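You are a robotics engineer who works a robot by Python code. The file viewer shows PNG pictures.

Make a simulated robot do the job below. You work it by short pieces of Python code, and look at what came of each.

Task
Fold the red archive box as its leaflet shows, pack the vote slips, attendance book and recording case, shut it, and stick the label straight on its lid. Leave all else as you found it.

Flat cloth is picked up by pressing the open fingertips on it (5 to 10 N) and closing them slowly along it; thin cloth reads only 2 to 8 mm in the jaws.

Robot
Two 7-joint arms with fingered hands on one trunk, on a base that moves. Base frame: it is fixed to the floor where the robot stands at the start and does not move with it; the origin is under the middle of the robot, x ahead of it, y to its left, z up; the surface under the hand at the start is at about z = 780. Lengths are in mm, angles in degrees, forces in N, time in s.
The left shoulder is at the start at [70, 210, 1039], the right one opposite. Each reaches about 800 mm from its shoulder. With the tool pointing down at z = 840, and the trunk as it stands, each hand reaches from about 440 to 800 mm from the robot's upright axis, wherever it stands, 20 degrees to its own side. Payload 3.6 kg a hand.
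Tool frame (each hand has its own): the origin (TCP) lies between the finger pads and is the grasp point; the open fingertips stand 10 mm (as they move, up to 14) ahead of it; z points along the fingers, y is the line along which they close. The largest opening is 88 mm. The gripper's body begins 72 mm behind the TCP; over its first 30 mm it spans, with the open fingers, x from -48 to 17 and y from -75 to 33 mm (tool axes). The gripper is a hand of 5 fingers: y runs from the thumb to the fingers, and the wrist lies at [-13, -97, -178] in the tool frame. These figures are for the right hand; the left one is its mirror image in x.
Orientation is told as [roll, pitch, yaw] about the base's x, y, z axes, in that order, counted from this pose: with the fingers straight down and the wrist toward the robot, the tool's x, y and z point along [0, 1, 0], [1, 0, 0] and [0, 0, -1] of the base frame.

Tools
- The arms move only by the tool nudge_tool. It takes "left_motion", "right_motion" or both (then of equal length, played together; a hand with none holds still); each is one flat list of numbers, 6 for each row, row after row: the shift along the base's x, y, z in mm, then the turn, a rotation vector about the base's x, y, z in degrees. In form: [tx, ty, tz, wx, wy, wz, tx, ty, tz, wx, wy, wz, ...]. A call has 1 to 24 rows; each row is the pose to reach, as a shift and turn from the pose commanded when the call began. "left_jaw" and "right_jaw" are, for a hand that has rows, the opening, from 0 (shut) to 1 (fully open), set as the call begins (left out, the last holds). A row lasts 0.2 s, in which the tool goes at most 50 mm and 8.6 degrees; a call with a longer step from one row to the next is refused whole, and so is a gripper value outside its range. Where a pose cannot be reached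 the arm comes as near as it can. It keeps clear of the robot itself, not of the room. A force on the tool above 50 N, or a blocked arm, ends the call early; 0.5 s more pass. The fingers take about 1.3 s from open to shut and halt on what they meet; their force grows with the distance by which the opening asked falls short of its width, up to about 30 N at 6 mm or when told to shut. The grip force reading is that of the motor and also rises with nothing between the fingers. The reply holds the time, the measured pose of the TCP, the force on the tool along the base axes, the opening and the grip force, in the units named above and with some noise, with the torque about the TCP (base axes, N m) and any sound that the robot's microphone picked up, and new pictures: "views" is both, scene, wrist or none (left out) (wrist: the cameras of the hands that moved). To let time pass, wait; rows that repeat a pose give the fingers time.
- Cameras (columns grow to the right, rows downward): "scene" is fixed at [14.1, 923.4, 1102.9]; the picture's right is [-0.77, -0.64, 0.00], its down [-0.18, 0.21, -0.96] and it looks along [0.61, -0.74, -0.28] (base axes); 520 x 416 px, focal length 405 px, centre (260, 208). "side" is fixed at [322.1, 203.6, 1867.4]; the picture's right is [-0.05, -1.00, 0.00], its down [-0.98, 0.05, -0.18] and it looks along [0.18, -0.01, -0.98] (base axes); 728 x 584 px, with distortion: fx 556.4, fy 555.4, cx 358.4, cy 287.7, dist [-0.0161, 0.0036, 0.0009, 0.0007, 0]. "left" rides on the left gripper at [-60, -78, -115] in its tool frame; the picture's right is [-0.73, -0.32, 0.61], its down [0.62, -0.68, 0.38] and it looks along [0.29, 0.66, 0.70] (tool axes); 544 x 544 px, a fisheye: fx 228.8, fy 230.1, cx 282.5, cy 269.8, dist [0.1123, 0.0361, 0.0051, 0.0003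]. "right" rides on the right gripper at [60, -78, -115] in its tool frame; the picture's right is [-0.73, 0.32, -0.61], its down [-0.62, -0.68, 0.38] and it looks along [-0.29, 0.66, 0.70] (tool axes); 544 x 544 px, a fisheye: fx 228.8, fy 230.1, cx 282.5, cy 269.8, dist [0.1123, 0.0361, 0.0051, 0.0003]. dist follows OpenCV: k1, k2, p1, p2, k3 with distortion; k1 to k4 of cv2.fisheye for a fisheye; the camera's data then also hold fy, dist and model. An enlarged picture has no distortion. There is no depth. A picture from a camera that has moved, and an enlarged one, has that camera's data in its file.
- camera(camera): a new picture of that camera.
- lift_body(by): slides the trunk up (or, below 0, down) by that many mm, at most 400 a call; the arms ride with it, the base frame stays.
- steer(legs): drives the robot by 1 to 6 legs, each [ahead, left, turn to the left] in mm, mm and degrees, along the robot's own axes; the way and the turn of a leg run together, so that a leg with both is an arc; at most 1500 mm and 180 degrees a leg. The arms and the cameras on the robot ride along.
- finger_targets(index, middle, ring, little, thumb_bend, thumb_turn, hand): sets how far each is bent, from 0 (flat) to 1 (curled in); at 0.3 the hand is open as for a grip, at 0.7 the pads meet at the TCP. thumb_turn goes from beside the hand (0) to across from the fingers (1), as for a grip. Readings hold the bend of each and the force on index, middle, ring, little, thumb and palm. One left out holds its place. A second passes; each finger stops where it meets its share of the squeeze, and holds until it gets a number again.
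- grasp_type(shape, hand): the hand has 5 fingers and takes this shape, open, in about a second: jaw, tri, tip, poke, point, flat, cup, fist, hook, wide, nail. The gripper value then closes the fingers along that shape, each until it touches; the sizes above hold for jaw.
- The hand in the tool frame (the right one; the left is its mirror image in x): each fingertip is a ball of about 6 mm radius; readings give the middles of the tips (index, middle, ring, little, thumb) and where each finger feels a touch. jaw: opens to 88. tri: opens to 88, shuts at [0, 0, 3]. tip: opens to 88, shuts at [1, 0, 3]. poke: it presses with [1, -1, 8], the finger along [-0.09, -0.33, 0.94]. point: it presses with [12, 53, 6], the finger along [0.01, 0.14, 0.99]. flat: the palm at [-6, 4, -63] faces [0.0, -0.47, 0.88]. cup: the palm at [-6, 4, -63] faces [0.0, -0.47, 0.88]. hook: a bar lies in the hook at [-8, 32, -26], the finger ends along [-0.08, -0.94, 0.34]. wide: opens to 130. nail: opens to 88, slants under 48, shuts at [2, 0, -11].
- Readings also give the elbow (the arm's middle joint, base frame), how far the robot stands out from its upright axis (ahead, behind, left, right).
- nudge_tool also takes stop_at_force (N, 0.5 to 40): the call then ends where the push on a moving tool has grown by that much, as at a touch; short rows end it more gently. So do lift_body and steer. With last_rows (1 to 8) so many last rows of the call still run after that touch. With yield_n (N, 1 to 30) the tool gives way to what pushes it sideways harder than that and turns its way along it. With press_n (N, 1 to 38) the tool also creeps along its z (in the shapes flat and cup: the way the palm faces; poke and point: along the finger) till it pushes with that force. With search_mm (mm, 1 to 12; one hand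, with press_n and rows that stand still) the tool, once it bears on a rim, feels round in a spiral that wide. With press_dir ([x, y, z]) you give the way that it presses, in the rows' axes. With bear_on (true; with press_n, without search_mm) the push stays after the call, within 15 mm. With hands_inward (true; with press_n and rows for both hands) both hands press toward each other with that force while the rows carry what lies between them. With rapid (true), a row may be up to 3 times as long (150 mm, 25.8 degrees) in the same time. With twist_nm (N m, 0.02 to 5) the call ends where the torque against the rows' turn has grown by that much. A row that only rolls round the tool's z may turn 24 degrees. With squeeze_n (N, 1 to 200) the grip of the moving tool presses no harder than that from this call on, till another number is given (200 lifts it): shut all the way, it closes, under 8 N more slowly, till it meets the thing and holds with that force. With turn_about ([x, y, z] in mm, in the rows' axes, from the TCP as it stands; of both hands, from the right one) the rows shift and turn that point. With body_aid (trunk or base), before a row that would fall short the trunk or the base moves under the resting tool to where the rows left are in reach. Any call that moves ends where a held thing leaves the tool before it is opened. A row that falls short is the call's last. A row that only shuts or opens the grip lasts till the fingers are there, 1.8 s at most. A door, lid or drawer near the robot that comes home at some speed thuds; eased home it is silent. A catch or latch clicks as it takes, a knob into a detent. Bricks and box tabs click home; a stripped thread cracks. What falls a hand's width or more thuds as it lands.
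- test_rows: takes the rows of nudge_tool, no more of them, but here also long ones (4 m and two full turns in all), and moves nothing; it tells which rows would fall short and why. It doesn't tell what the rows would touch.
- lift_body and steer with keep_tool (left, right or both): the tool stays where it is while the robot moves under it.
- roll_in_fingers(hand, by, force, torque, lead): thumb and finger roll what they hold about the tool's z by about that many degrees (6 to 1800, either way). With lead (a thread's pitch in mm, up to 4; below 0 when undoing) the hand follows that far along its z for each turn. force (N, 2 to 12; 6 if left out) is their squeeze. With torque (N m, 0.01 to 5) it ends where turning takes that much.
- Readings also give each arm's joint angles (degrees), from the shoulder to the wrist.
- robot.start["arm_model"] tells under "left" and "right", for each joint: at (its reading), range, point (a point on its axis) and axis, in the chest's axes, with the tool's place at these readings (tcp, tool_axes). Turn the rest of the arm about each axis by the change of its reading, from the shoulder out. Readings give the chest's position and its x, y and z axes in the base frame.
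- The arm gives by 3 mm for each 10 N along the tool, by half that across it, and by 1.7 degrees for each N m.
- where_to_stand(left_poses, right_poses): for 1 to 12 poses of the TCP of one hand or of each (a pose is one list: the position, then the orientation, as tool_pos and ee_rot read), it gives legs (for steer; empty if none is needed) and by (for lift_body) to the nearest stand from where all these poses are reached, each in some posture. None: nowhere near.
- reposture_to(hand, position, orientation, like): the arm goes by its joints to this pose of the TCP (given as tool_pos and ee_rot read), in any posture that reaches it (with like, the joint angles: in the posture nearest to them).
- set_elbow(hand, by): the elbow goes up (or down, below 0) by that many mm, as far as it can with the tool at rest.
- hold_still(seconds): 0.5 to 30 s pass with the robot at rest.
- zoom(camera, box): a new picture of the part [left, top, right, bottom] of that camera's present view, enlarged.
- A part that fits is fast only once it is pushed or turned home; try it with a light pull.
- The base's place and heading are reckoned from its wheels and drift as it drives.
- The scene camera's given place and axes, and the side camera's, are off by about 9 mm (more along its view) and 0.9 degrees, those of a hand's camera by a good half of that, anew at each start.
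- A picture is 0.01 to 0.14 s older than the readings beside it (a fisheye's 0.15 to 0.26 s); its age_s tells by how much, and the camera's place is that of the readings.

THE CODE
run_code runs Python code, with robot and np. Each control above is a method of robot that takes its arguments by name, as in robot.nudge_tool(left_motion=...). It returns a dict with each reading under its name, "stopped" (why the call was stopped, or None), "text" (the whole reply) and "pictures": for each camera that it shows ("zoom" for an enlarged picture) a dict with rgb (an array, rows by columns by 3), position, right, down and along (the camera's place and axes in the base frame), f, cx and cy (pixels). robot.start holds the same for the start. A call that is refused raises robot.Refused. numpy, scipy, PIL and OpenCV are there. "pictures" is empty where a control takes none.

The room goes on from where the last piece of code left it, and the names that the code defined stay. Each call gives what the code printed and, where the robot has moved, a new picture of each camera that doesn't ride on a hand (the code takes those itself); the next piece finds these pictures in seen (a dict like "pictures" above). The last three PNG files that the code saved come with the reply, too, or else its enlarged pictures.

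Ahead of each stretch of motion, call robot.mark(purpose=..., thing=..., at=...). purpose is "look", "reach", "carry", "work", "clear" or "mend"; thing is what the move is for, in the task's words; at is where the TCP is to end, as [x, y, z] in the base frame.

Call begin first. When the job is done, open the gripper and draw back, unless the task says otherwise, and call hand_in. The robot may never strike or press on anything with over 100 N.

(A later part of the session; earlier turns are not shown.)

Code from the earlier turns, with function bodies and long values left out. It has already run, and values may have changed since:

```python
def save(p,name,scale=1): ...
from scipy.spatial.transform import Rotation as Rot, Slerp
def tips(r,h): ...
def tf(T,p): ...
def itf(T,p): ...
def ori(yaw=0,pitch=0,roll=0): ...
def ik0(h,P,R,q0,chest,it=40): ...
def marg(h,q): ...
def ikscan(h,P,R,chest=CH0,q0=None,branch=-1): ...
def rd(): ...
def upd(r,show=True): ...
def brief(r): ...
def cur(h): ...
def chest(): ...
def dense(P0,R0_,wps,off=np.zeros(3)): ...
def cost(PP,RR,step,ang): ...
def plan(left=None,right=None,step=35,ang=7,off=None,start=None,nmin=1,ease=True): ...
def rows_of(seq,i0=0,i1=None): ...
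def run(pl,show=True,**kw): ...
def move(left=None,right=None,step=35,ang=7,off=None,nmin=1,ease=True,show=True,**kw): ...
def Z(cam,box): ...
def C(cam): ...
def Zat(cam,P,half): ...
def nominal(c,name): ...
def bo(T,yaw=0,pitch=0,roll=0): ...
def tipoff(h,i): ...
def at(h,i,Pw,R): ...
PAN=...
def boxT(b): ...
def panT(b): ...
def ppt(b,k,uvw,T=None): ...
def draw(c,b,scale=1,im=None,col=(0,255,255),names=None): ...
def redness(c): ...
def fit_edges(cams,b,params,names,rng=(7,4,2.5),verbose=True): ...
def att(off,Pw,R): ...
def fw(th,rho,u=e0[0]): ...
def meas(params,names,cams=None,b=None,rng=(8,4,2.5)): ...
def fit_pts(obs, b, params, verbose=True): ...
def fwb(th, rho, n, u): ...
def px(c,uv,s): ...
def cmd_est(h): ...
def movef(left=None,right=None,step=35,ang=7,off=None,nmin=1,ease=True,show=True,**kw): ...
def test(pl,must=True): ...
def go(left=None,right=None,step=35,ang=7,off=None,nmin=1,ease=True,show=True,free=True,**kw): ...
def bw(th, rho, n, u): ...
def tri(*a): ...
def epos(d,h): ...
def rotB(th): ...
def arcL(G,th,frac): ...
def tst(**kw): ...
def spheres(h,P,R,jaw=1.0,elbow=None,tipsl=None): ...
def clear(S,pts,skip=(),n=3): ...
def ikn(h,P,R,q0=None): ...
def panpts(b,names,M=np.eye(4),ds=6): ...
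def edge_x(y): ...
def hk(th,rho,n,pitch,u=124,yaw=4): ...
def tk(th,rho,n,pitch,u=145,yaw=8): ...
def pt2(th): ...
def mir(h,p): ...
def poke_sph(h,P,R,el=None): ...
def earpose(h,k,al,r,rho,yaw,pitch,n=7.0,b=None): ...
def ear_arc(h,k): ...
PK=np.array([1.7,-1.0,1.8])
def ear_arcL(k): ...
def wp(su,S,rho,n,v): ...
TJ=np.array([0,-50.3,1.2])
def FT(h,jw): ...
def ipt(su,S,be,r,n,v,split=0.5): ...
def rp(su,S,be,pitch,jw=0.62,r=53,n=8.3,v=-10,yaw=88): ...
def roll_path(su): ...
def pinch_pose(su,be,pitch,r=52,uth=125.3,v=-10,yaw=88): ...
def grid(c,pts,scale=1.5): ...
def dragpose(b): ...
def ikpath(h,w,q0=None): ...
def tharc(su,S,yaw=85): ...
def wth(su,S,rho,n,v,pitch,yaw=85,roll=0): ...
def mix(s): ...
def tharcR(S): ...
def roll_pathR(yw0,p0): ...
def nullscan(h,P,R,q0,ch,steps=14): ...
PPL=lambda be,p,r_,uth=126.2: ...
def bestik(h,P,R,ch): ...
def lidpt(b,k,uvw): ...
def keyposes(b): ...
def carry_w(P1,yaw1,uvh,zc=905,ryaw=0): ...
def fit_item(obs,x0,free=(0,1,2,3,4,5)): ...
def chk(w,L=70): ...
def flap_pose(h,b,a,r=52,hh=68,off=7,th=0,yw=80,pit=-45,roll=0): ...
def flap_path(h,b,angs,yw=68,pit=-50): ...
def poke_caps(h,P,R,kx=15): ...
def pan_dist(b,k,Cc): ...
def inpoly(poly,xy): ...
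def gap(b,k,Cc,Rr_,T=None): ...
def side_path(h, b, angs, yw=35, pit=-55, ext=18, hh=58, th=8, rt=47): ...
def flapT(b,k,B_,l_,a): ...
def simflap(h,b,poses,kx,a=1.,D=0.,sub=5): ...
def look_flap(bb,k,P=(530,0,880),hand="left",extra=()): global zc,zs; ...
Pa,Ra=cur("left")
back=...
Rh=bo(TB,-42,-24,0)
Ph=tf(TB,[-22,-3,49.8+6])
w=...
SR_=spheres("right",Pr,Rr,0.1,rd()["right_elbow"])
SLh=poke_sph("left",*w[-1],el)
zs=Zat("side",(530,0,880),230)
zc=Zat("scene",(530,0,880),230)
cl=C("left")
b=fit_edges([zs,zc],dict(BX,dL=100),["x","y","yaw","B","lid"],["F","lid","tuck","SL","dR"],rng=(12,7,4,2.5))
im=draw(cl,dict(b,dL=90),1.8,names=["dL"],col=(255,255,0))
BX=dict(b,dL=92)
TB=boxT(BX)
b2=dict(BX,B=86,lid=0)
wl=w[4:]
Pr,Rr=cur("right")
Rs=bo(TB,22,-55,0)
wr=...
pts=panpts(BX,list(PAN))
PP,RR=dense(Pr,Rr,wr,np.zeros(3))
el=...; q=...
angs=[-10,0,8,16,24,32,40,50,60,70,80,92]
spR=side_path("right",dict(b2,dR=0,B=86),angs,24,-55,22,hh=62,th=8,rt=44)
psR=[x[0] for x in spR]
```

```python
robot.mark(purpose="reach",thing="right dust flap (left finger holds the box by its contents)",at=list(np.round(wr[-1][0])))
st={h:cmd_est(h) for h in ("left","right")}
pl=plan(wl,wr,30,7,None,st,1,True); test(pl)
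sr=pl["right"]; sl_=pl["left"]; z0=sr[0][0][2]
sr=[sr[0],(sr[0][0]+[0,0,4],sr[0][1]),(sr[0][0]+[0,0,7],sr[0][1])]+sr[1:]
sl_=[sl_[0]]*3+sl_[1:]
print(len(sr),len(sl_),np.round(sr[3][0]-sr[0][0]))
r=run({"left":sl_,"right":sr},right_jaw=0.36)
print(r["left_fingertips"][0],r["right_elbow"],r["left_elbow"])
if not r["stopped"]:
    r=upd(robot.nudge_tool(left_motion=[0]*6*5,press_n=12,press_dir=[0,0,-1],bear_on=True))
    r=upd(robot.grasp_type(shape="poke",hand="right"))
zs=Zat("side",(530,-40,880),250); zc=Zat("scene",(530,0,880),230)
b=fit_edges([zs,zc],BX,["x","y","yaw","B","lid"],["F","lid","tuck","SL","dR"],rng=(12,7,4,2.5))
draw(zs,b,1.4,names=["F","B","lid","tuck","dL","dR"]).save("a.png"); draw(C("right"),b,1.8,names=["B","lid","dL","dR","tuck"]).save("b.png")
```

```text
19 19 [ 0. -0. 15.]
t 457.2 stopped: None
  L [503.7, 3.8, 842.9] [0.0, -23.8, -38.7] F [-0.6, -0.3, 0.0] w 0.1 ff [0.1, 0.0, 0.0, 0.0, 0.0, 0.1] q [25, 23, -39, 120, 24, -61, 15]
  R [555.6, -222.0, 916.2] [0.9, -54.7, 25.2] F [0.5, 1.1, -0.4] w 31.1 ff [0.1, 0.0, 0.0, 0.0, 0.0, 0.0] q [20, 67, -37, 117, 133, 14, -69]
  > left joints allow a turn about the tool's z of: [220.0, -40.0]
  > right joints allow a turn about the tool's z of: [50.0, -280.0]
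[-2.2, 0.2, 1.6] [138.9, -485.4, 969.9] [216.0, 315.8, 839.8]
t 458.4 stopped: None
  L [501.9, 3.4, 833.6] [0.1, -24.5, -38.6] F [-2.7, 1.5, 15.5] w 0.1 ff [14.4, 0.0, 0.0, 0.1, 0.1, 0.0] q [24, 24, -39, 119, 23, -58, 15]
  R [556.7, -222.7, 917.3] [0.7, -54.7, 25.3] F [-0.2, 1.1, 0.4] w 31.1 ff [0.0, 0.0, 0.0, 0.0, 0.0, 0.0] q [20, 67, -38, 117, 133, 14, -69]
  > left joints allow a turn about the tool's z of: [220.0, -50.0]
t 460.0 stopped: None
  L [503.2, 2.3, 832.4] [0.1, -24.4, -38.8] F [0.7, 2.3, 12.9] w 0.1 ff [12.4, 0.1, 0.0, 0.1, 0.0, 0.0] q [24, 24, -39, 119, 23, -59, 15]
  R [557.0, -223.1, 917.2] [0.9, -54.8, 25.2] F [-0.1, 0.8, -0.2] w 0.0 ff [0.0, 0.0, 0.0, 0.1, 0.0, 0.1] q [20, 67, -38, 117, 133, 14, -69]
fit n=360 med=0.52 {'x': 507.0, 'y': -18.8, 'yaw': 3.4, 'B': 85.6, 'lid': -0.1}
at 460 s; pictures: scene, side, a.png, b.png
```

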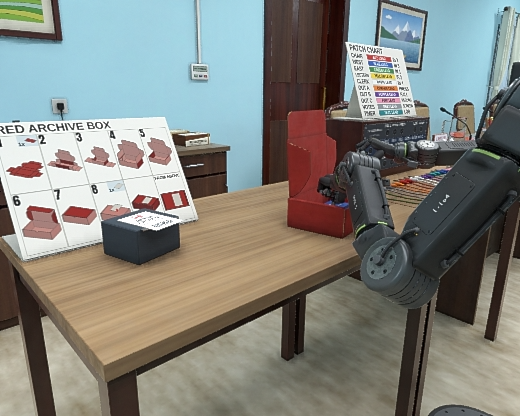

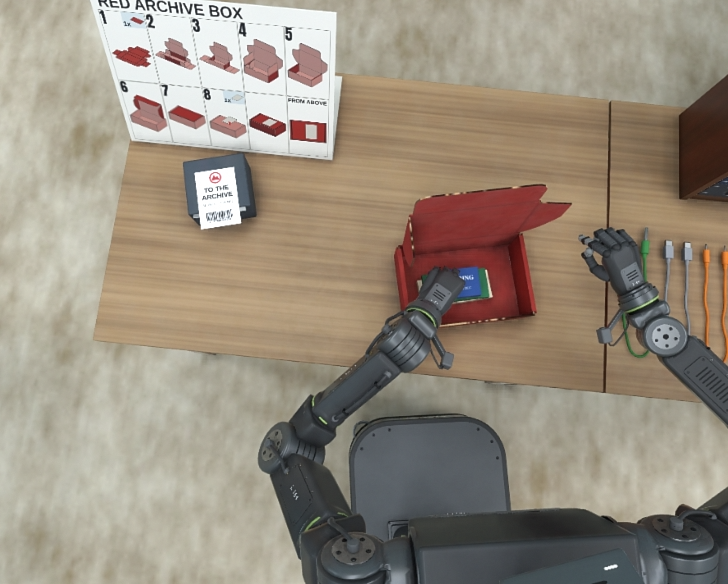

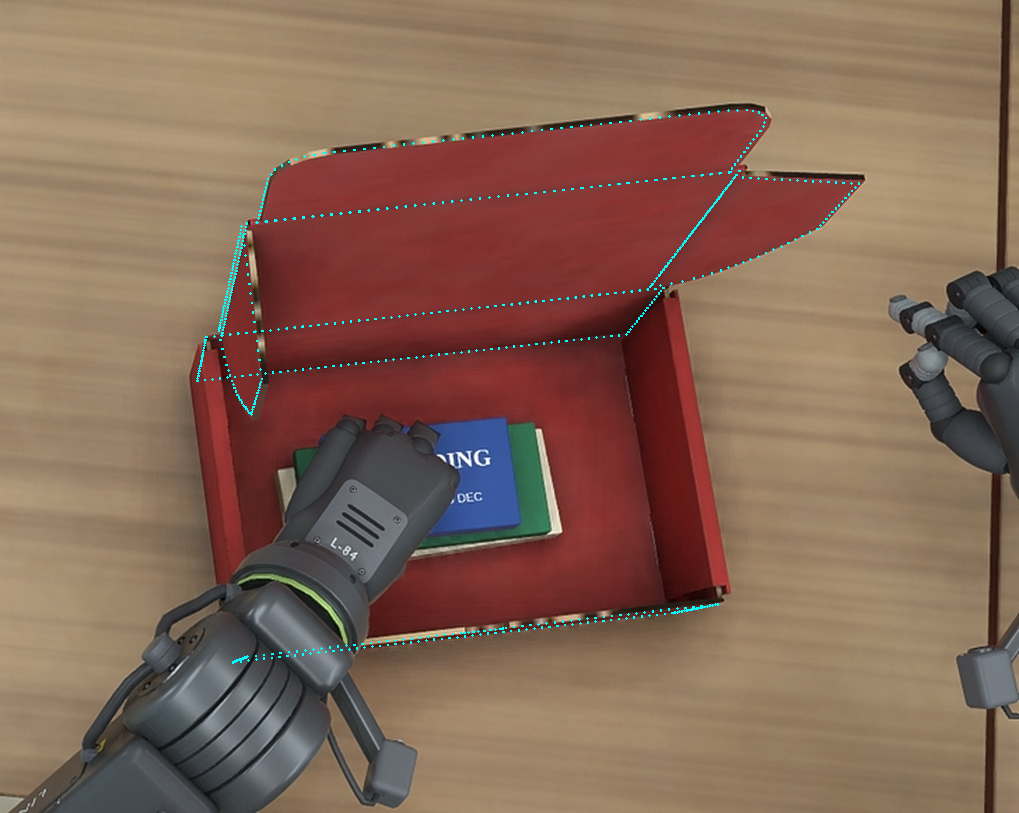

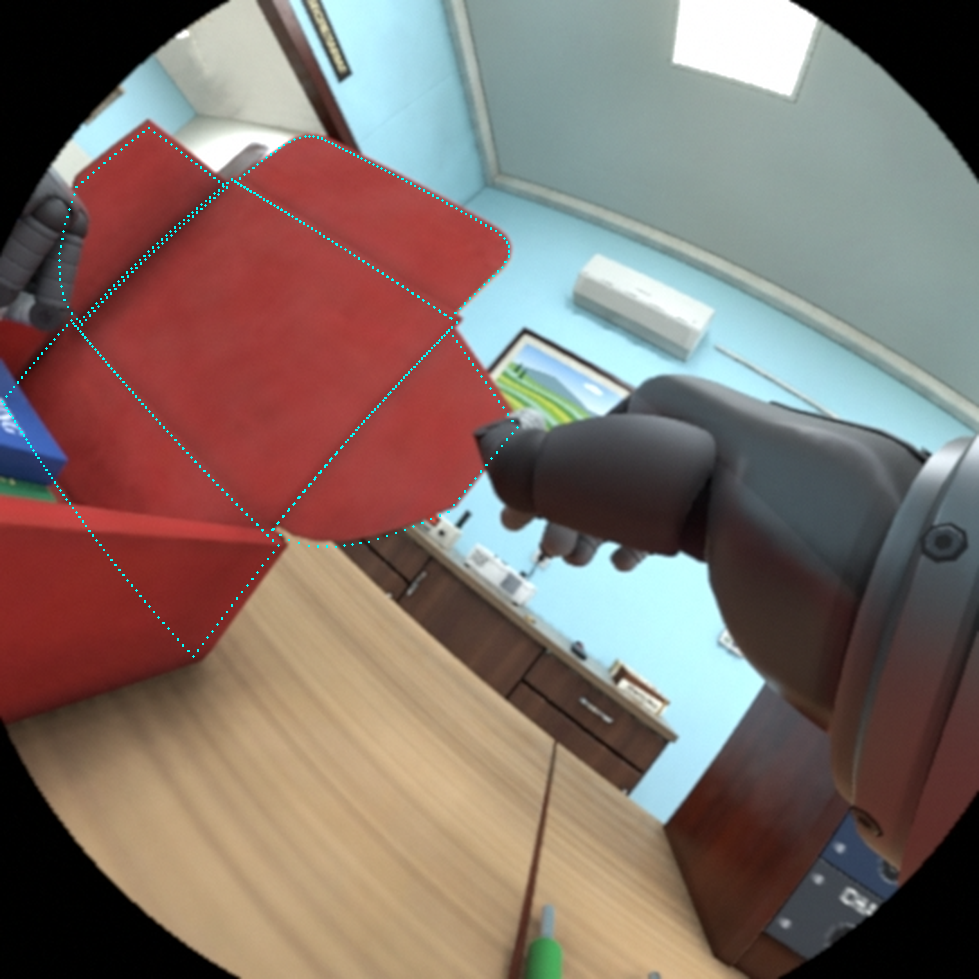

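```python
BX=dict(b,dL=92); TB=boxT(BX); b2=dict(BX,B=86,lid=0)
print(rd()["right_fingertips"])
angs=[-12,0,8,16,24,32,40,50,60,70,80,92]
spR=side_path("right",dict(b2,dR=0,B=86),angs,24,-55,21,hh=62,th=8,rt=44); psR=[x[0] for x in spR]
pre=[(tf(TB,[197,85,137]),psR[0][1]),(psR[0][0]+TB[:3,1]*-6+TB[:3,0]*3,psR[0][1])]
robot.mark(purpose="reach",thing="right dust flap of the lid",at=list(np.round(pre[-1][0])))
r=go(right=pre,step=16,ang=6); print(r["right_fingertips"])
save(C("right"),"c.png",1.5)
```

```text
[[2.0, 2.9, 3.1], [-6.7, -3.3, -36.8], [-20.7, -5.6, -40.4], [-31.5, -7.2, -47.0], [9.1, 1.1, -31.5]]
t 462.5 stopped: None
  L [503.0, 2.5, 832.3] [0.1, -24.4, -38.8] F [-1.2, 0.4, 12.1] w 0.1 ff [11.9, 0.0, 0.0, 0.0, 0.1, 0.1] q [24, 24, -39, 119, 23, -59, 15]
  R [623.4, -198.4, 914.5] [-0.4, -55.0, 27.4] F [0.1, -0.1, 0.0] w 0.0 ff [0.0, 0.0, 0.0, 0.1, 0.0, 0.1] q [38, 57, -50, 103, 138, 10, -74]
  > right joints allow a turn about the tool's z of: [40.0, -280.0]
[[1.8, 0.8, 3.3], [-8.6, -2.9, -39.1], [-21.1, -6.8, -46.7], [-31.9, -7.2, -51.9], [6.6, -1.8, -33.6]]
at 462 s; pictures: scene, side, c.png
```

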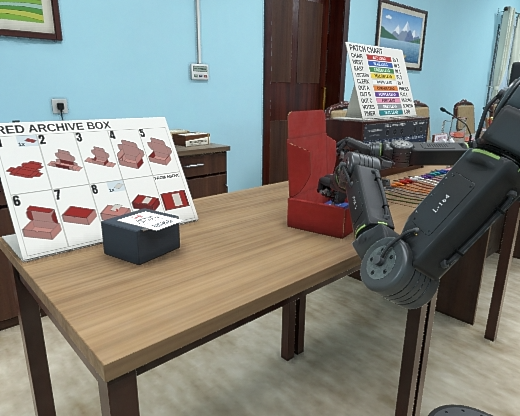

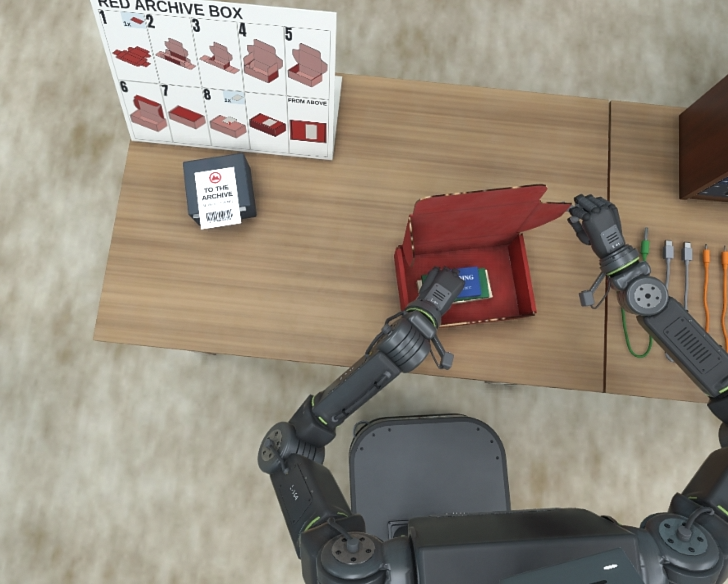

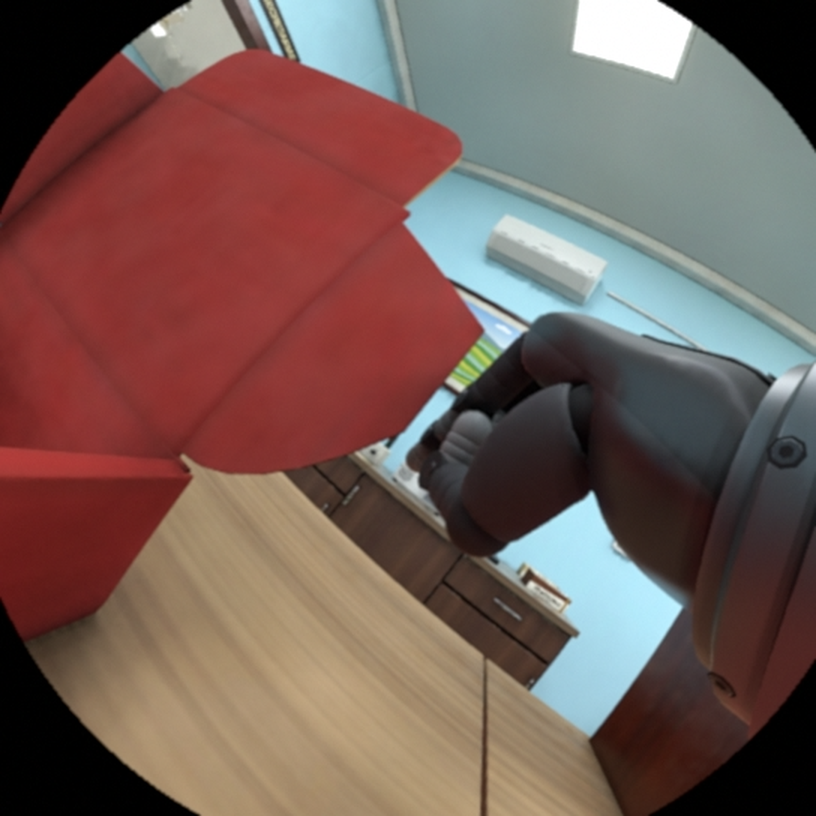

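```python
ps2=[(P-TB[:3,0]*d,R) for (P,R),d in zip(psR[1:],(2,4,4,3,2,1,0,0,0,0,0))]
ps2[0]=(ps2[0][0]-TB[:3,1]*3,ps2[0][1])
print(simflap("right",b2,ps2,8,a=0.5,D=0,sub=4))
robot.mark(purpose="work",thing="right dust flap of the lid",at=list(np.round(ps2[6][0])))
r=go(right=ps2[:7],step=11,ang=6); print(r["right_fingertips"][0],r["right_touch"])
b=look_flap(dict(BX,dR=48,lid=8,B=91),"dR",hand="right")
```

```text
12(D5 r68 h65 #25) 16(D11 r70 h68 #27) 23(D15 r68 h70 #26) 29(D19 r66 h72 #25) 37(D17 r69 h71 #25) 43(D19 r64 h71 #23) 52(D19 r63 h73 #23) 62(D18 r61 h75 #23) 71(D12 r67 h71 #23) 77(D11 r67 h72 #23) 91(D0 r52 h58 #0)
t 464.6 stopped: None
  L [502.6, 3.0, 832.9] [0.2, -24.4, -38.8] F [1.1, 1.8, 12.6] w 0.1 ff [12.8, 0.0, 0.1, 0.0, 0.1, 0.0] q [24, 24, -39, 119, 23, -59, 15]
  R [556.0, -166.0, 911.5] [0.7, -54.9, 27.0] F [0.0, -2.1, 0.2] w 0.0 ff [2.6, 0.1, 0.0, 0.1, 0.0, 0.0] q [34, 63, -55, 119, 138, 22, -75]
  > right joints allow a turn about the tool's z of: [80.0, -290.0]
[2.1, -0.7, 2.9] [[8.0, 10.7, -20.1], None, None, None, None]
fit n=280 med=0.44 {'x': 509.2, 'y': -16.9, 'yaw': 4.8, 'B': 86.5, 'lid': 8.3}
at 465 s; pictures: scene, side, a.png, b.png
```

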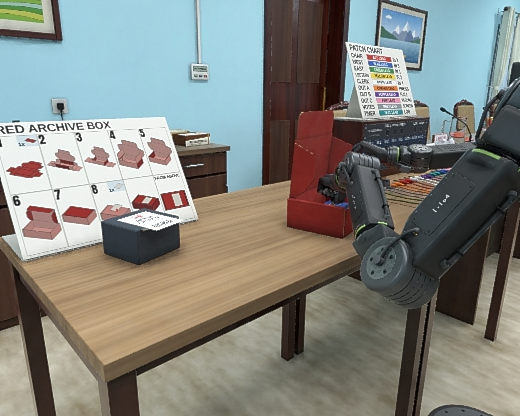

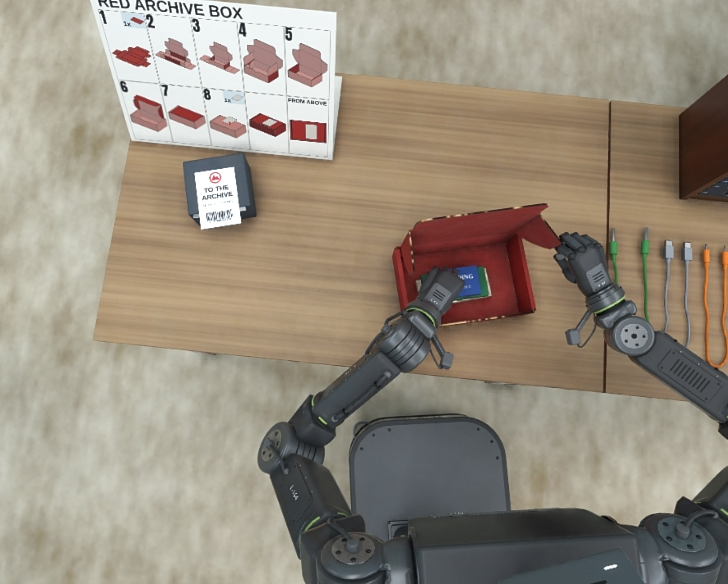

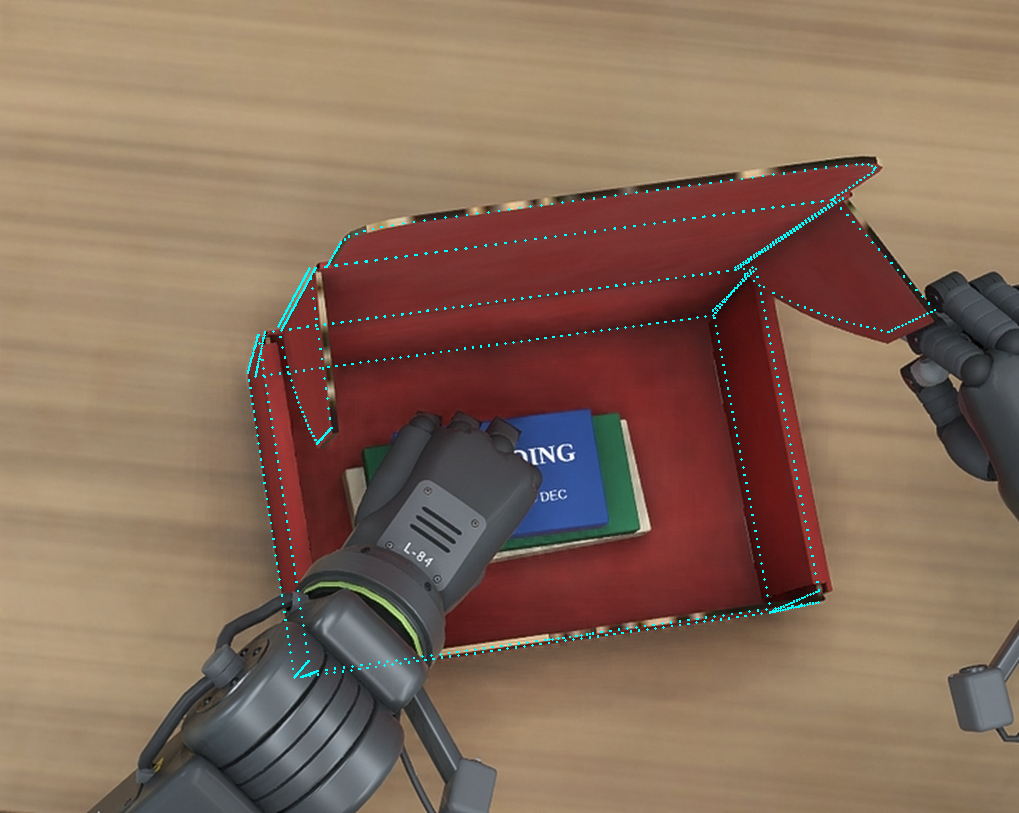

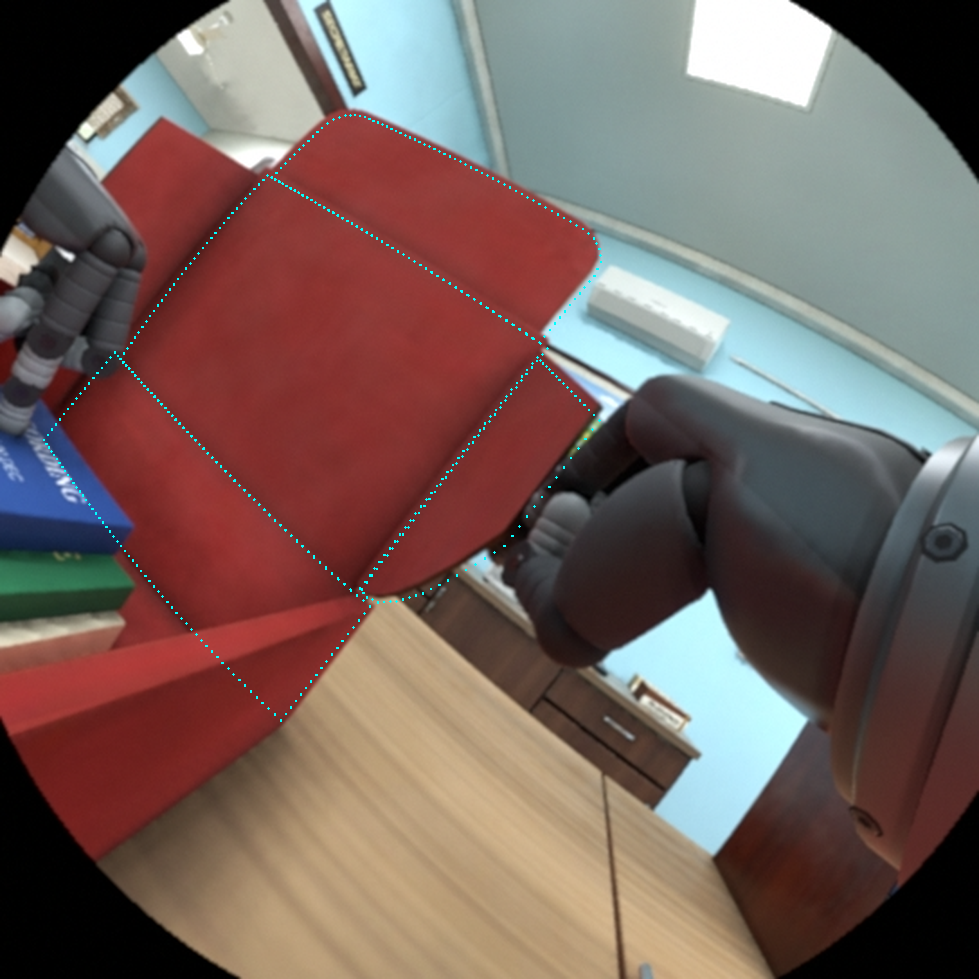

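```python
BX=dict(b,dL=92); TB=boxT(BX); b2=dict(BX,B=86,lid=0)
r=upd(robot.nudge_tool(left_motion=[0]*6*3,press_n=22,press_dir=[0,0,-1],bear_on=True))
spR=side_path("right",dict(b2,dR=0,B=86),[62,72,82,92],22.5,-55,21,hh=62,th=8,rt=44); psR=[x[0] for x in spR]
more=[flap_pose("right",b2,a,r=r_,hh=hh,off=6,th=th,yw=22.5,pit=-55)[0] for a,r_,th,hh in ((103,43,0,61),(114,42,-1,60),(124,42,-2,59))]
robot.mark(purpose="work",thing="right dust flap of the lid",at=list(np.round(more[-1][0])))
r=go(right=psR+more,step=11,ang=6); print(r["right_fingertips"][0],r["right_touch"])
b=look_flap(dict(BX,dR=122,lid=0,B=86),"dR",hand="right")
print(np.round(itf(panT(b)["dR"],tips(rd(),"right")[0]),1))
```

```text
t 465.7 stopped: None
  L [502.4, 3.0, 832.6] [0.2, -24.8, -38.7] F [0.6, 1.5, 22.4] w 0.1 ff [21.8, 0.0, 0.1, 0.1, 0.0, 0.0] q [24, 24, -39, 119, 23, -58, 14]
  R [555.5, -165.9, 910.5] [0.7, -55.0, 27.1] F [0.8, -1.3, 0.1] w 0.0 ff [1.7, 0.1, 0.0, 0.0, 0.0, 0.1] q [34, 63, -55, 118, 138, 22, -75]
  > left joints allow a turn about the tool's z of: [220.0, -50.0]
t 467.8 stopped: None
  L [502.3, 2.7, 832.4] [0.2, -24.8, -38.7] F [0.6, 0.6, 20.1] w 0.1 ff [20.9, 0.1, 0.0, 0.1, 0.1, 0.0] q [24, 24, -39, 119, 23, -58, 14]
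  R [565.4, -105.0, 917.4] [-0.2, -55.0, 27.2] F [0.1, -3.6, 0.2] w 0.0 ff [2.6, 0.0, 0.1, 0.1, 0.1, 0.0] q [42, 54, -63, 119, 148, 31, -89]
  > right joints allow a turn about the tool's z of: [80.0, -280.0]
[2.2, 0.0, 3.0] [[3.6, 3.9, 8.9], None, None, None, None]
fit n=309 med=0.54 {'x': 509.2, 'y': -16.9, 'yaw': 4.7, 'B': 83.3, 'lid': -1.6}
[153.1 204.5  -5.3]
at 468 s; pictures: scene, side, a.png, b.png
```

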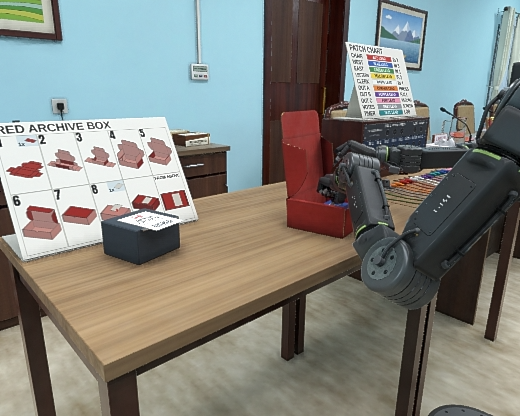

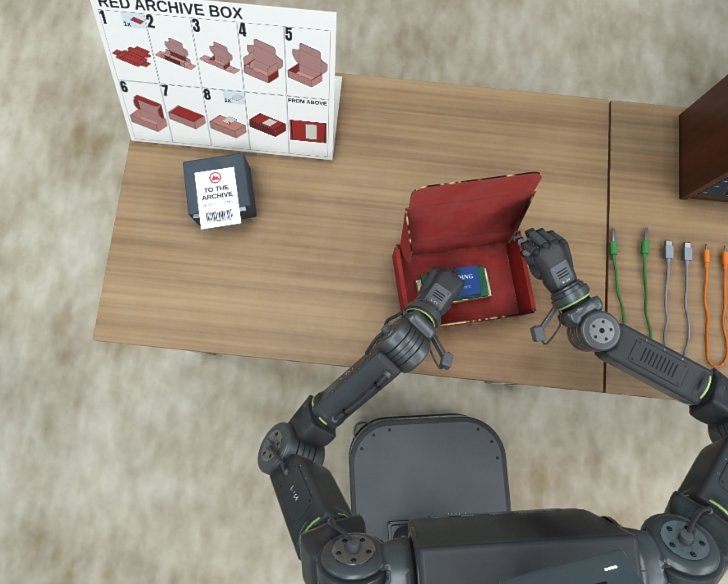

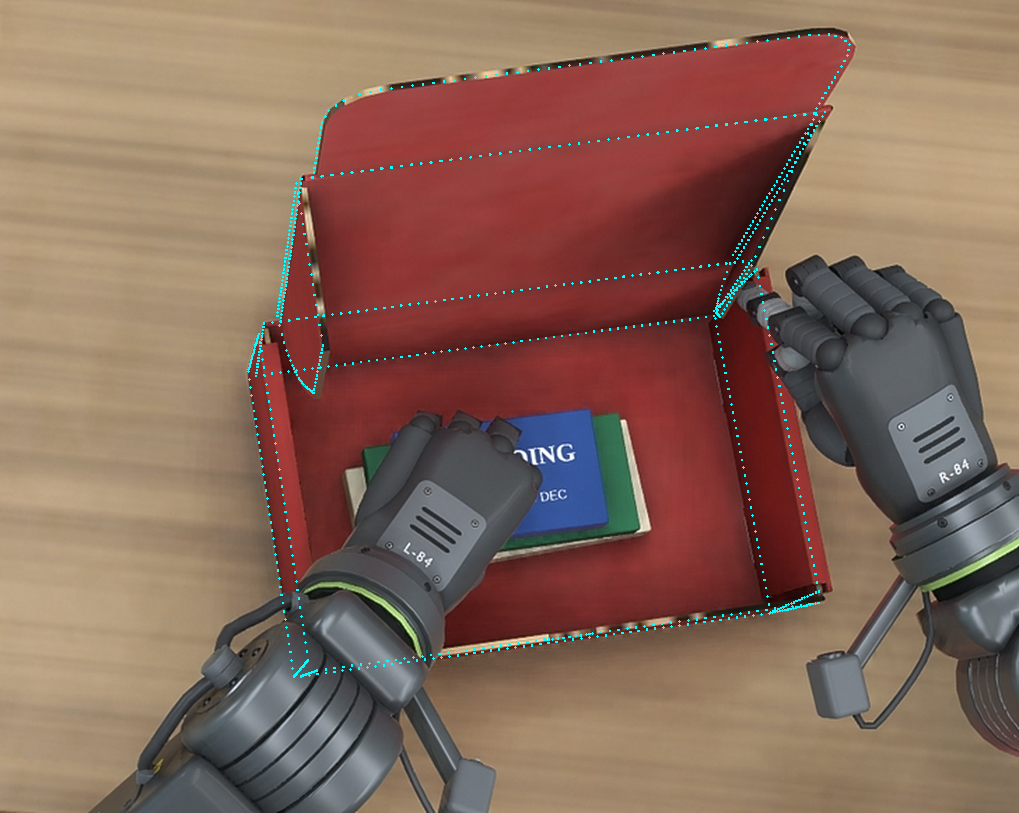

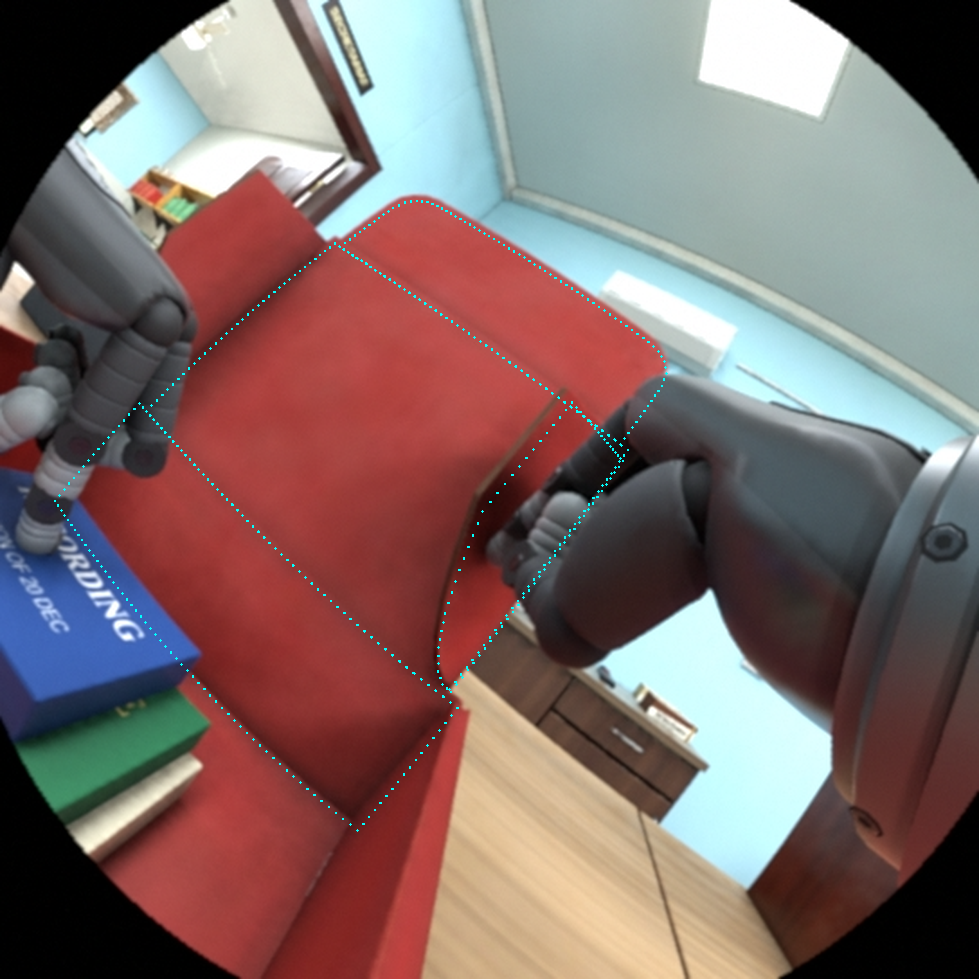

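```python
Pr,Rr=cur("right"); tp=Pr+Rr@np.array(rd()["right_fingertips"][0]); off=Rr.T@(tp-Pr)
L0=itf(panT(b)["dR"],tp)
arc=lambda a,dB=0,dz=0: att(off,ppt(dict(b,dR=a,B=b["B"]+dB),"dR",L0+[0,0,dz]),Rr)
robot.mark(purpose="work",thing="right dust flap of the lid",at=list(np.round(arc(140)[0])))
r=go(right=[arc(131,0.3),arc(140,0.5)],step=6,ang=6); print(r["right_fingertips"][0],r["right_touch"])
cr=C("right"); im=draw(cr,dict(b,dR=130),1.8,names=["dR"],col=(255,255,0)); draw(cr,dict(b,dR=140),1.8,im=im,names=["lid","dR","tuck"]).save("c.png")
robot.mark(purpose="clear",thing="right dust flap of the lid",at=list(np.round(tf(TB,[122,10,136]))))
r=go(right=[arc(125,1),arc(108,2),arc(92,2.3,-2),(tf(TB,[122,10,138]),Rr)],step=12,ang=6)
zs=Zat("side",(530,-20,880),230); zc=Zat("scene",(530,0,880),230); cr=C("right")
b=fit_edges([zs,zc],dict(BX,B=85.5,lid=0,dR=96),["x","y","yaw","B","lid"],["F","lid","tuck","SL"],rng=(12,7,4,2.5))
im=draw(zs,dict(b,dR=90,dL=90),1.4,names=["dR","dL"],col=(255,255,0)); draw(zs,dict(b,dR=100),1.4,im=im,names=["F","B","lid","tuck","dR"]).save("a.png")
im=draw(cr,dict(b,dR=90),1.8,names=["dR"],col=(255,255,0)); draw(cr,dict(b,dR=100),1.8,im=im,names=["B","lid","dR","tuck"]).save("b.png")
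```

```text
t 469.0 stopped: None
  L [502.2, 2.7, 832.4] [0.3, -24.8, -38.7] F [1.6, 0.7, 20.0] w 0.1 ff [20.5, 0.0, 0.0, 0.0, 0.0, 0.0] q [24, 24, -39, 119, 23, -58, 14]
  R [568.7, -93.4, 916.9] [-0.2, -55.1, 27.2] F [-2.7, -2.9, 0.4] w 0.0 ff [3.8, 0.0, 0.0, 0.1, 0.0, 0.0] q [44, 51, -64, 118, 149, 32, -90]
  > right joints allow a turn about the tool's z of: [80.0, -290.0]
[2.2, 0.0, 3.0] [[4.0, 2.5, 8.8], None, None, None, None]
t 471.2 stopped: None
  L [505.1, 4.8, 833.4] [0.1, -24.8, -38.6] F [2.9, 1.0, 21.5] w 0.1 ff [22.3, 0.0, 0.0, 0.0, 0.1, 0.0] q [24, 24, -39, 119, 23, -58, 14]
  R [529.7, -134.8, 918.9] [-0.3, -54.6, 27.5] F [0.1, 0.1, -0.4] w 0.0 ff [0.0, 0.0, 0.0, 0.0, 0.1, 0.0] q [37, 63, -60, 126, 144, 31, -83]
  > right joints allow a turn about the tool's z of: [80.0, -270.0]
fit n=296 med=0.52 {'x': 509.2, 'y': -16.9, 'yaw': 4.8, 'B': 83.2, 'lid': -0.2}
at 471 s; pictures: scene, side, c.png, a.png, b.png
```

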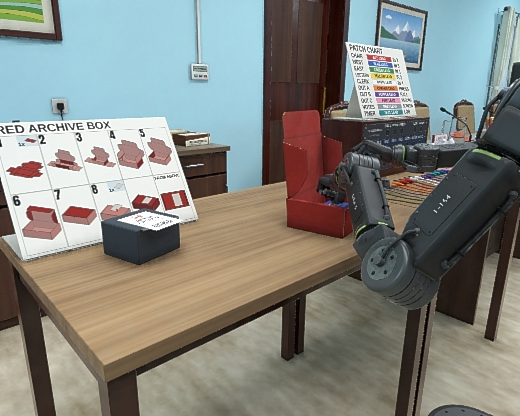

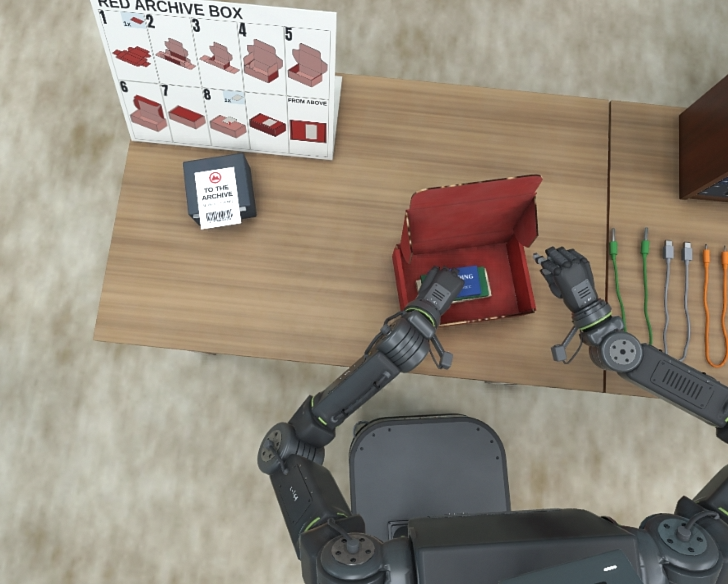

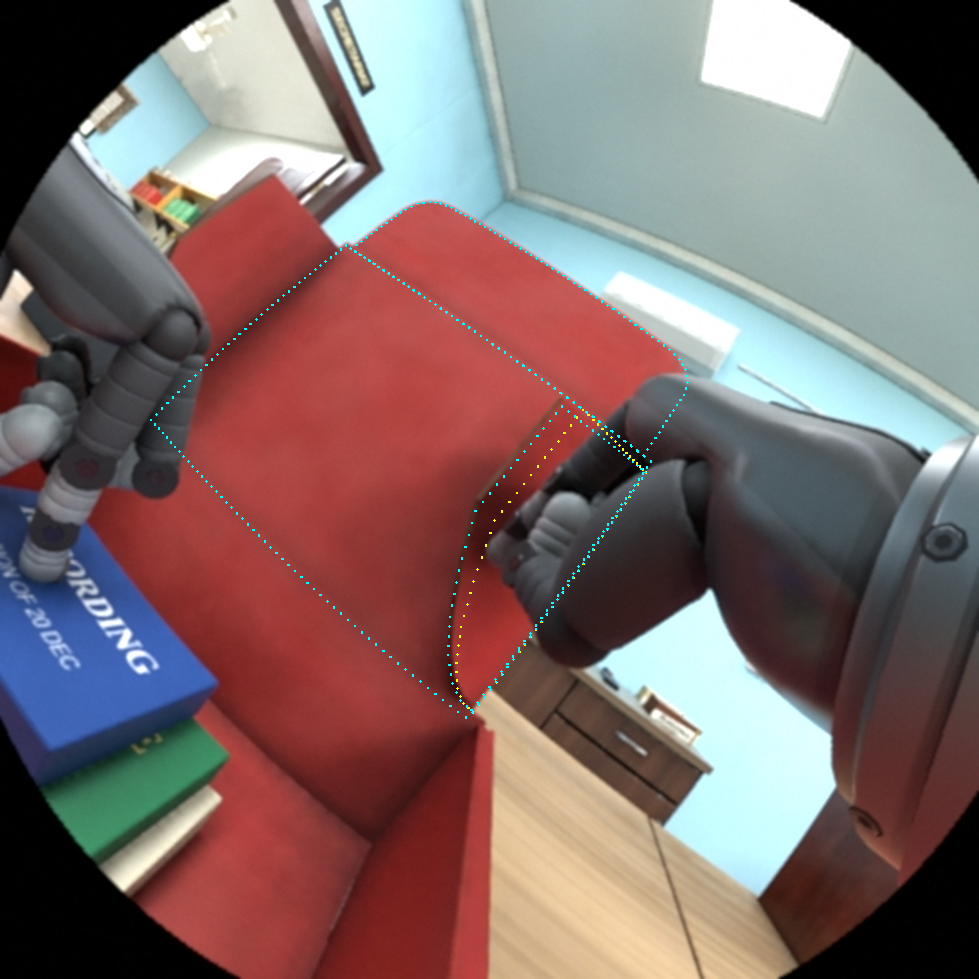

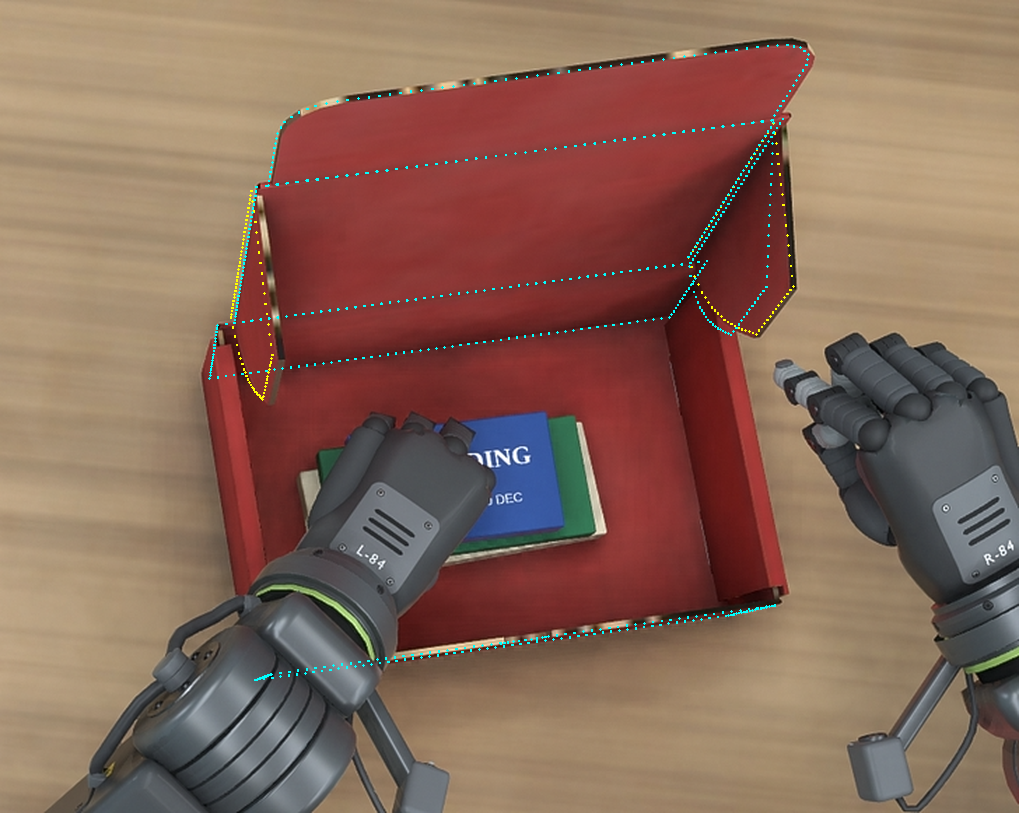

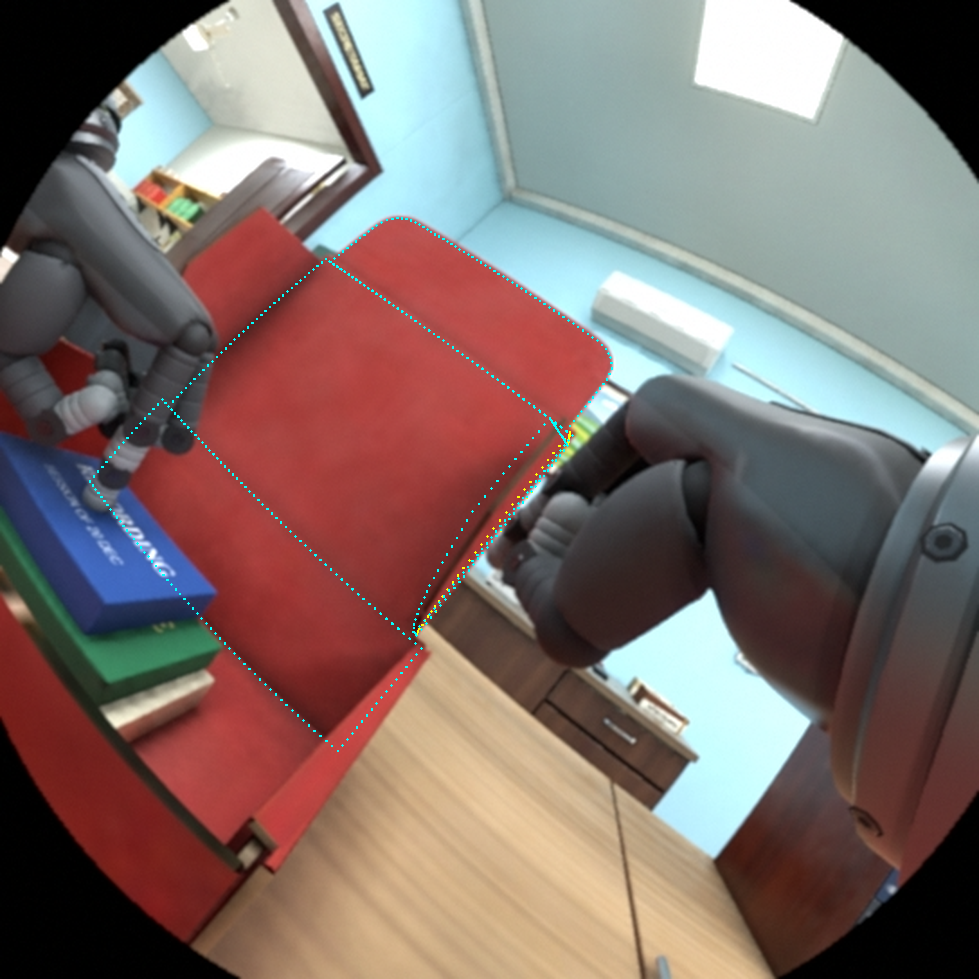

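```python
BX=dict(b,dL=92,dR=92); TB=boxT(BX); ch=chest()
print(rd()["right_joint angles"],np.round(ch))
def pinch_pose(b,al,dl=0,u0=40,s=53,mis=0,roll=0):
    bb=dict(b,tuck=al,lid=dl); P=ppt(bb,"tuck",(u0,293.5+s,1.4)); tilt=(b["B"]+dl+al)-90
    R=bo(boxT(b),0,-tilt+mis,0)
    if roll: R=R@Rot.from_euler("y",roll,degrees=True).as_matrix()
    return att(np.array([0,-0.5,3.]),P,R),bb
def both(h,P,R):
    o=bestik(h,P,R,ch); return [(round(o[k][0]),None if o[k][1] is None else np.round(o[k][1]).astype(int).tolist()) for k in (-1,1)]
for u0 in (40,70):
  for roll in (0,25):
    print("u0",u0,"roll",roll)
    for al,dl,mis in ((0,0,-15),(0,0,-25),(50,3,0),(100,3,20),(100,3,5)):
        (P,R),bb=pinch_pose(BX,al,dl,u0,mis=mis,roll=roll); print("  ",al,mis,np.round(P),np.round(P+R@[-13,-97,-178]),both("right",P,R))
for u0 in (20,50):
  for phi,al,pit in ((95,55,-15),(60,70,-12),(30,72,-12),(30,104,-15),(18,104,-25),(0,90,-25)):
    bb=dict(BX,B=89,lid=180-89-phi,tuck=al); P,R=att(TJ,ppt(bb,"tuck",(u0,293.5+42,-6)),bo(TB,0,pit,0)); print(u0,phi,al,np.round(P),both("right",P,R))
```

```text
[37.0, 62.6, -60.3, 126.0, 144.0, 30.9, -82.9] [   1.   -0. 1092.]
u0 40 roll 0
   0 -15 [ 620.  -48. 1054.] [ 500.  -71. 1216.] [(26, [127, 20, -121, 88, 84, -53, 68]), (-60, [88, 21, -65, 88, -131, 89, 232])]
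   0 -25 [ 619.  -48. 1054.] [ 473.  -73. 1193.] [(26, [125, 24, -118, 97, 64, -55, 83]), (-61, [80, 22, -58, 97, -145, 89, 233])]
   50 0 [ 566.  -52. 1038.] [ 372.  -81. 1091.] [(3, [120, 29, -123, 124, 16, -78, 117]), (-45, [41, 13, -37, 124, -192, 81, 217])]
   100 20 [551. -54. 994.] [356. -83. 943.] [(24, [29, 26, -53, 120, -61, -56, 78]), (19, [36, 30, -60, 120, 121, 62, -98])]
   100 5 [550. -54. 994.] [376. -81. 893.] [(26, [28, 26, -56, 110, -89, -55, 101]), (23, [31, 28, -59, 110, 93, 58, -79])]
u0 40 roll 25
   0 -15 [ 620.  -49. 1054.] [ 510. -146. 1194.] [(39, [116, 34, -108, 92, 84, -41, 68]), (-69, [137, 21, -142, 92, -67, 17, 241])]
   0 -25 [ 620.  -49. 1053.] [ 487. -147. 1171.] [(41, [112, 38, -106, 100, 62, -39, 82]), (-72, [82, 36, -64, 99, -127, 61, 244])]
   50 0 [ 566.  -54. 1038.] [ 395. -155. 1076.] [(20, [112, 46, -118, 124, -5, -50, 128]), (-3, [135, 27, -148, 124, 167, 55, -18])]
   100 20 [551. -55. 994.] [ 384. -156.  937.] [(26, [62, 48, -88, 118, -62, -54, 126]), (26, [63, 48, -89, 118, 118, 55, -53])]
   100 5 [551. -55. 994.] [ 405. -154.  894.] [(35, [38, 41, -63, 109, -96, -45, 137]), (35, [39, 41, -64, 109, 84, 45, -43])]
u0 70 roll 0
   0 -15 [ 622.  -78. 1054.] [ 503. -101. 1216.] [(27, [126, 25, -119, 90, 82, -54, 65]), (-59, [88, 26, -65, 90, -129, 87, 231])]
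   0 -25 [ 622.  -78. 1054.] [ 476. -103. 1193.] [(27, [126, 28, -120, 99, 64, -52, 80]), (-60, [80, 27, -58, 99, -143, 87, 232])]
   50 0 [ 568.  -82. 1038.] [ 375. -111. 1091.] [(7, [121, 35, -124, 126, 13, -74, 116]), (-21, [82, 42, -81, 126, 185, 80, -98])]
   100 20 [553. -83. 994.] [ 359. -113.  943.] [(22, [33, 34, -56, 122, -59, -58, 84]), (19, [37, 36, -61, 122, 122, 62, -94])]
   100 5 [553. -83. 994.] [ 378. -111.  893.] [(27, [27, 30, -53, 112, -88, -54, 104]), (21, [32, 33, -60, 112, 95, 60, -76])]
u0 70 roll 25
   0 -15 [ 623.  -79. 1054.] [ 512. -175. 1194.] [(39, [115, 39, -107, 92, 86, -42, 63]), (-18, [146, 8, -165, 92, 35, 12, 152])]
   0 -25 [ 622.  -79. 1053.] [ 489. -177. 1171.] [(43, [111, 43, -104, 100, 65, -38, 75]), (-69, [83, 41, -67, 100, -122, 57, 241])]
   50 0 [ 569.  -83. 1038.] [ 397. -185. 1076.] [(20, [112, 51, -119, 124, -6, -46, 127]), (-1, [132, 38, -145, 124, 165, 49, -25])]
   100 20 [553. -85. 994.] [ 387. -186.  937.] [(25, [66, 53, -92, 119, -65, -54, 133]), (25, [65, 53, -92, 119, 115, 54, -48])]
   100 5 [553. -85. 994.] [ 407. -184.  894.] [(31, [44, 47, -71, 109, -94, -50, 141]), (35, [38, 45, -62, 109, 82, 45, -38])]
20 95 55 [ 621.  -28. 1046.] [(26, [124, 19, -118, 92, 69, -55, 80]), (-62, [81, 19, -60, 92, -143, 89, 234])]
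20 60 70 [520. -36. 992.] [(22, [130, 23, -123, 118, 62, -59, 101]), (-71, [70, 24, -58, 118, -147, 103, 243])]
20 30 72 [473. -40. 915.] [(14, [121, 23, -126, 128, 46, -67, 116]), (-69, [52, 24, -56, 128, -162, 105, 241])]
20 30 104 [490. -39. 902.] [(13, [117, 22, -127, 126, 40, -68, 118]), (-65, [46, 23, -54, 126, -169, 101, 237])]
20 18 104 [482. -39. 879.] [(-1, [108, 22, -128, 130, 22, -82, 124]), (-55, [28, 19, -49, 130, -191, 91, 227])]
20 0 90 [478. -40. 833.] [(2, [13, 13, -41, 127, -20, -79, 38]), (-52, [18, 17, -46, 127, -198, 81, 224])]
50 95 55 [ 623.  -58. 1046.] [(27, [125, 24, -120, 95, 69, -53, 78]), (-60, [81, 24, -60, 95, -141, 88, 232])]
50 60 70 [523. -66. 992.] [(21, [131, 28, -126, 120, 61, -57, 98]), (-70, [70, 30, -57, 120, -143, 100, 242])]
50 30 72 [475. -70. 915.] [(13, [122, 28, -129, 131, 44, -65, 114]), (-69, [52, 31, -55, 131, -158, 102, 241])]
50 30 104 [492. -68. 902.] [(15, [119, 28, -130, 128, 37, -66, 116]), (-65, [46, 29, -53, 128, -165, 98, 237])]
50 18 104 [485. -69. 879.] [(1, [108, 28, -130, 132, 18, -80, 122]), (-56, [28, 25, -46, 132, -187, 88, 228])]
50 0 90 [481. -69. 833.] [(3, [12, 17, -38, 129, -15, -78, 38]), (-53, [17, 23, -44, 129, -194, 80, 225])]
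at 471 s; pictures: none, as the robot has not moved
```

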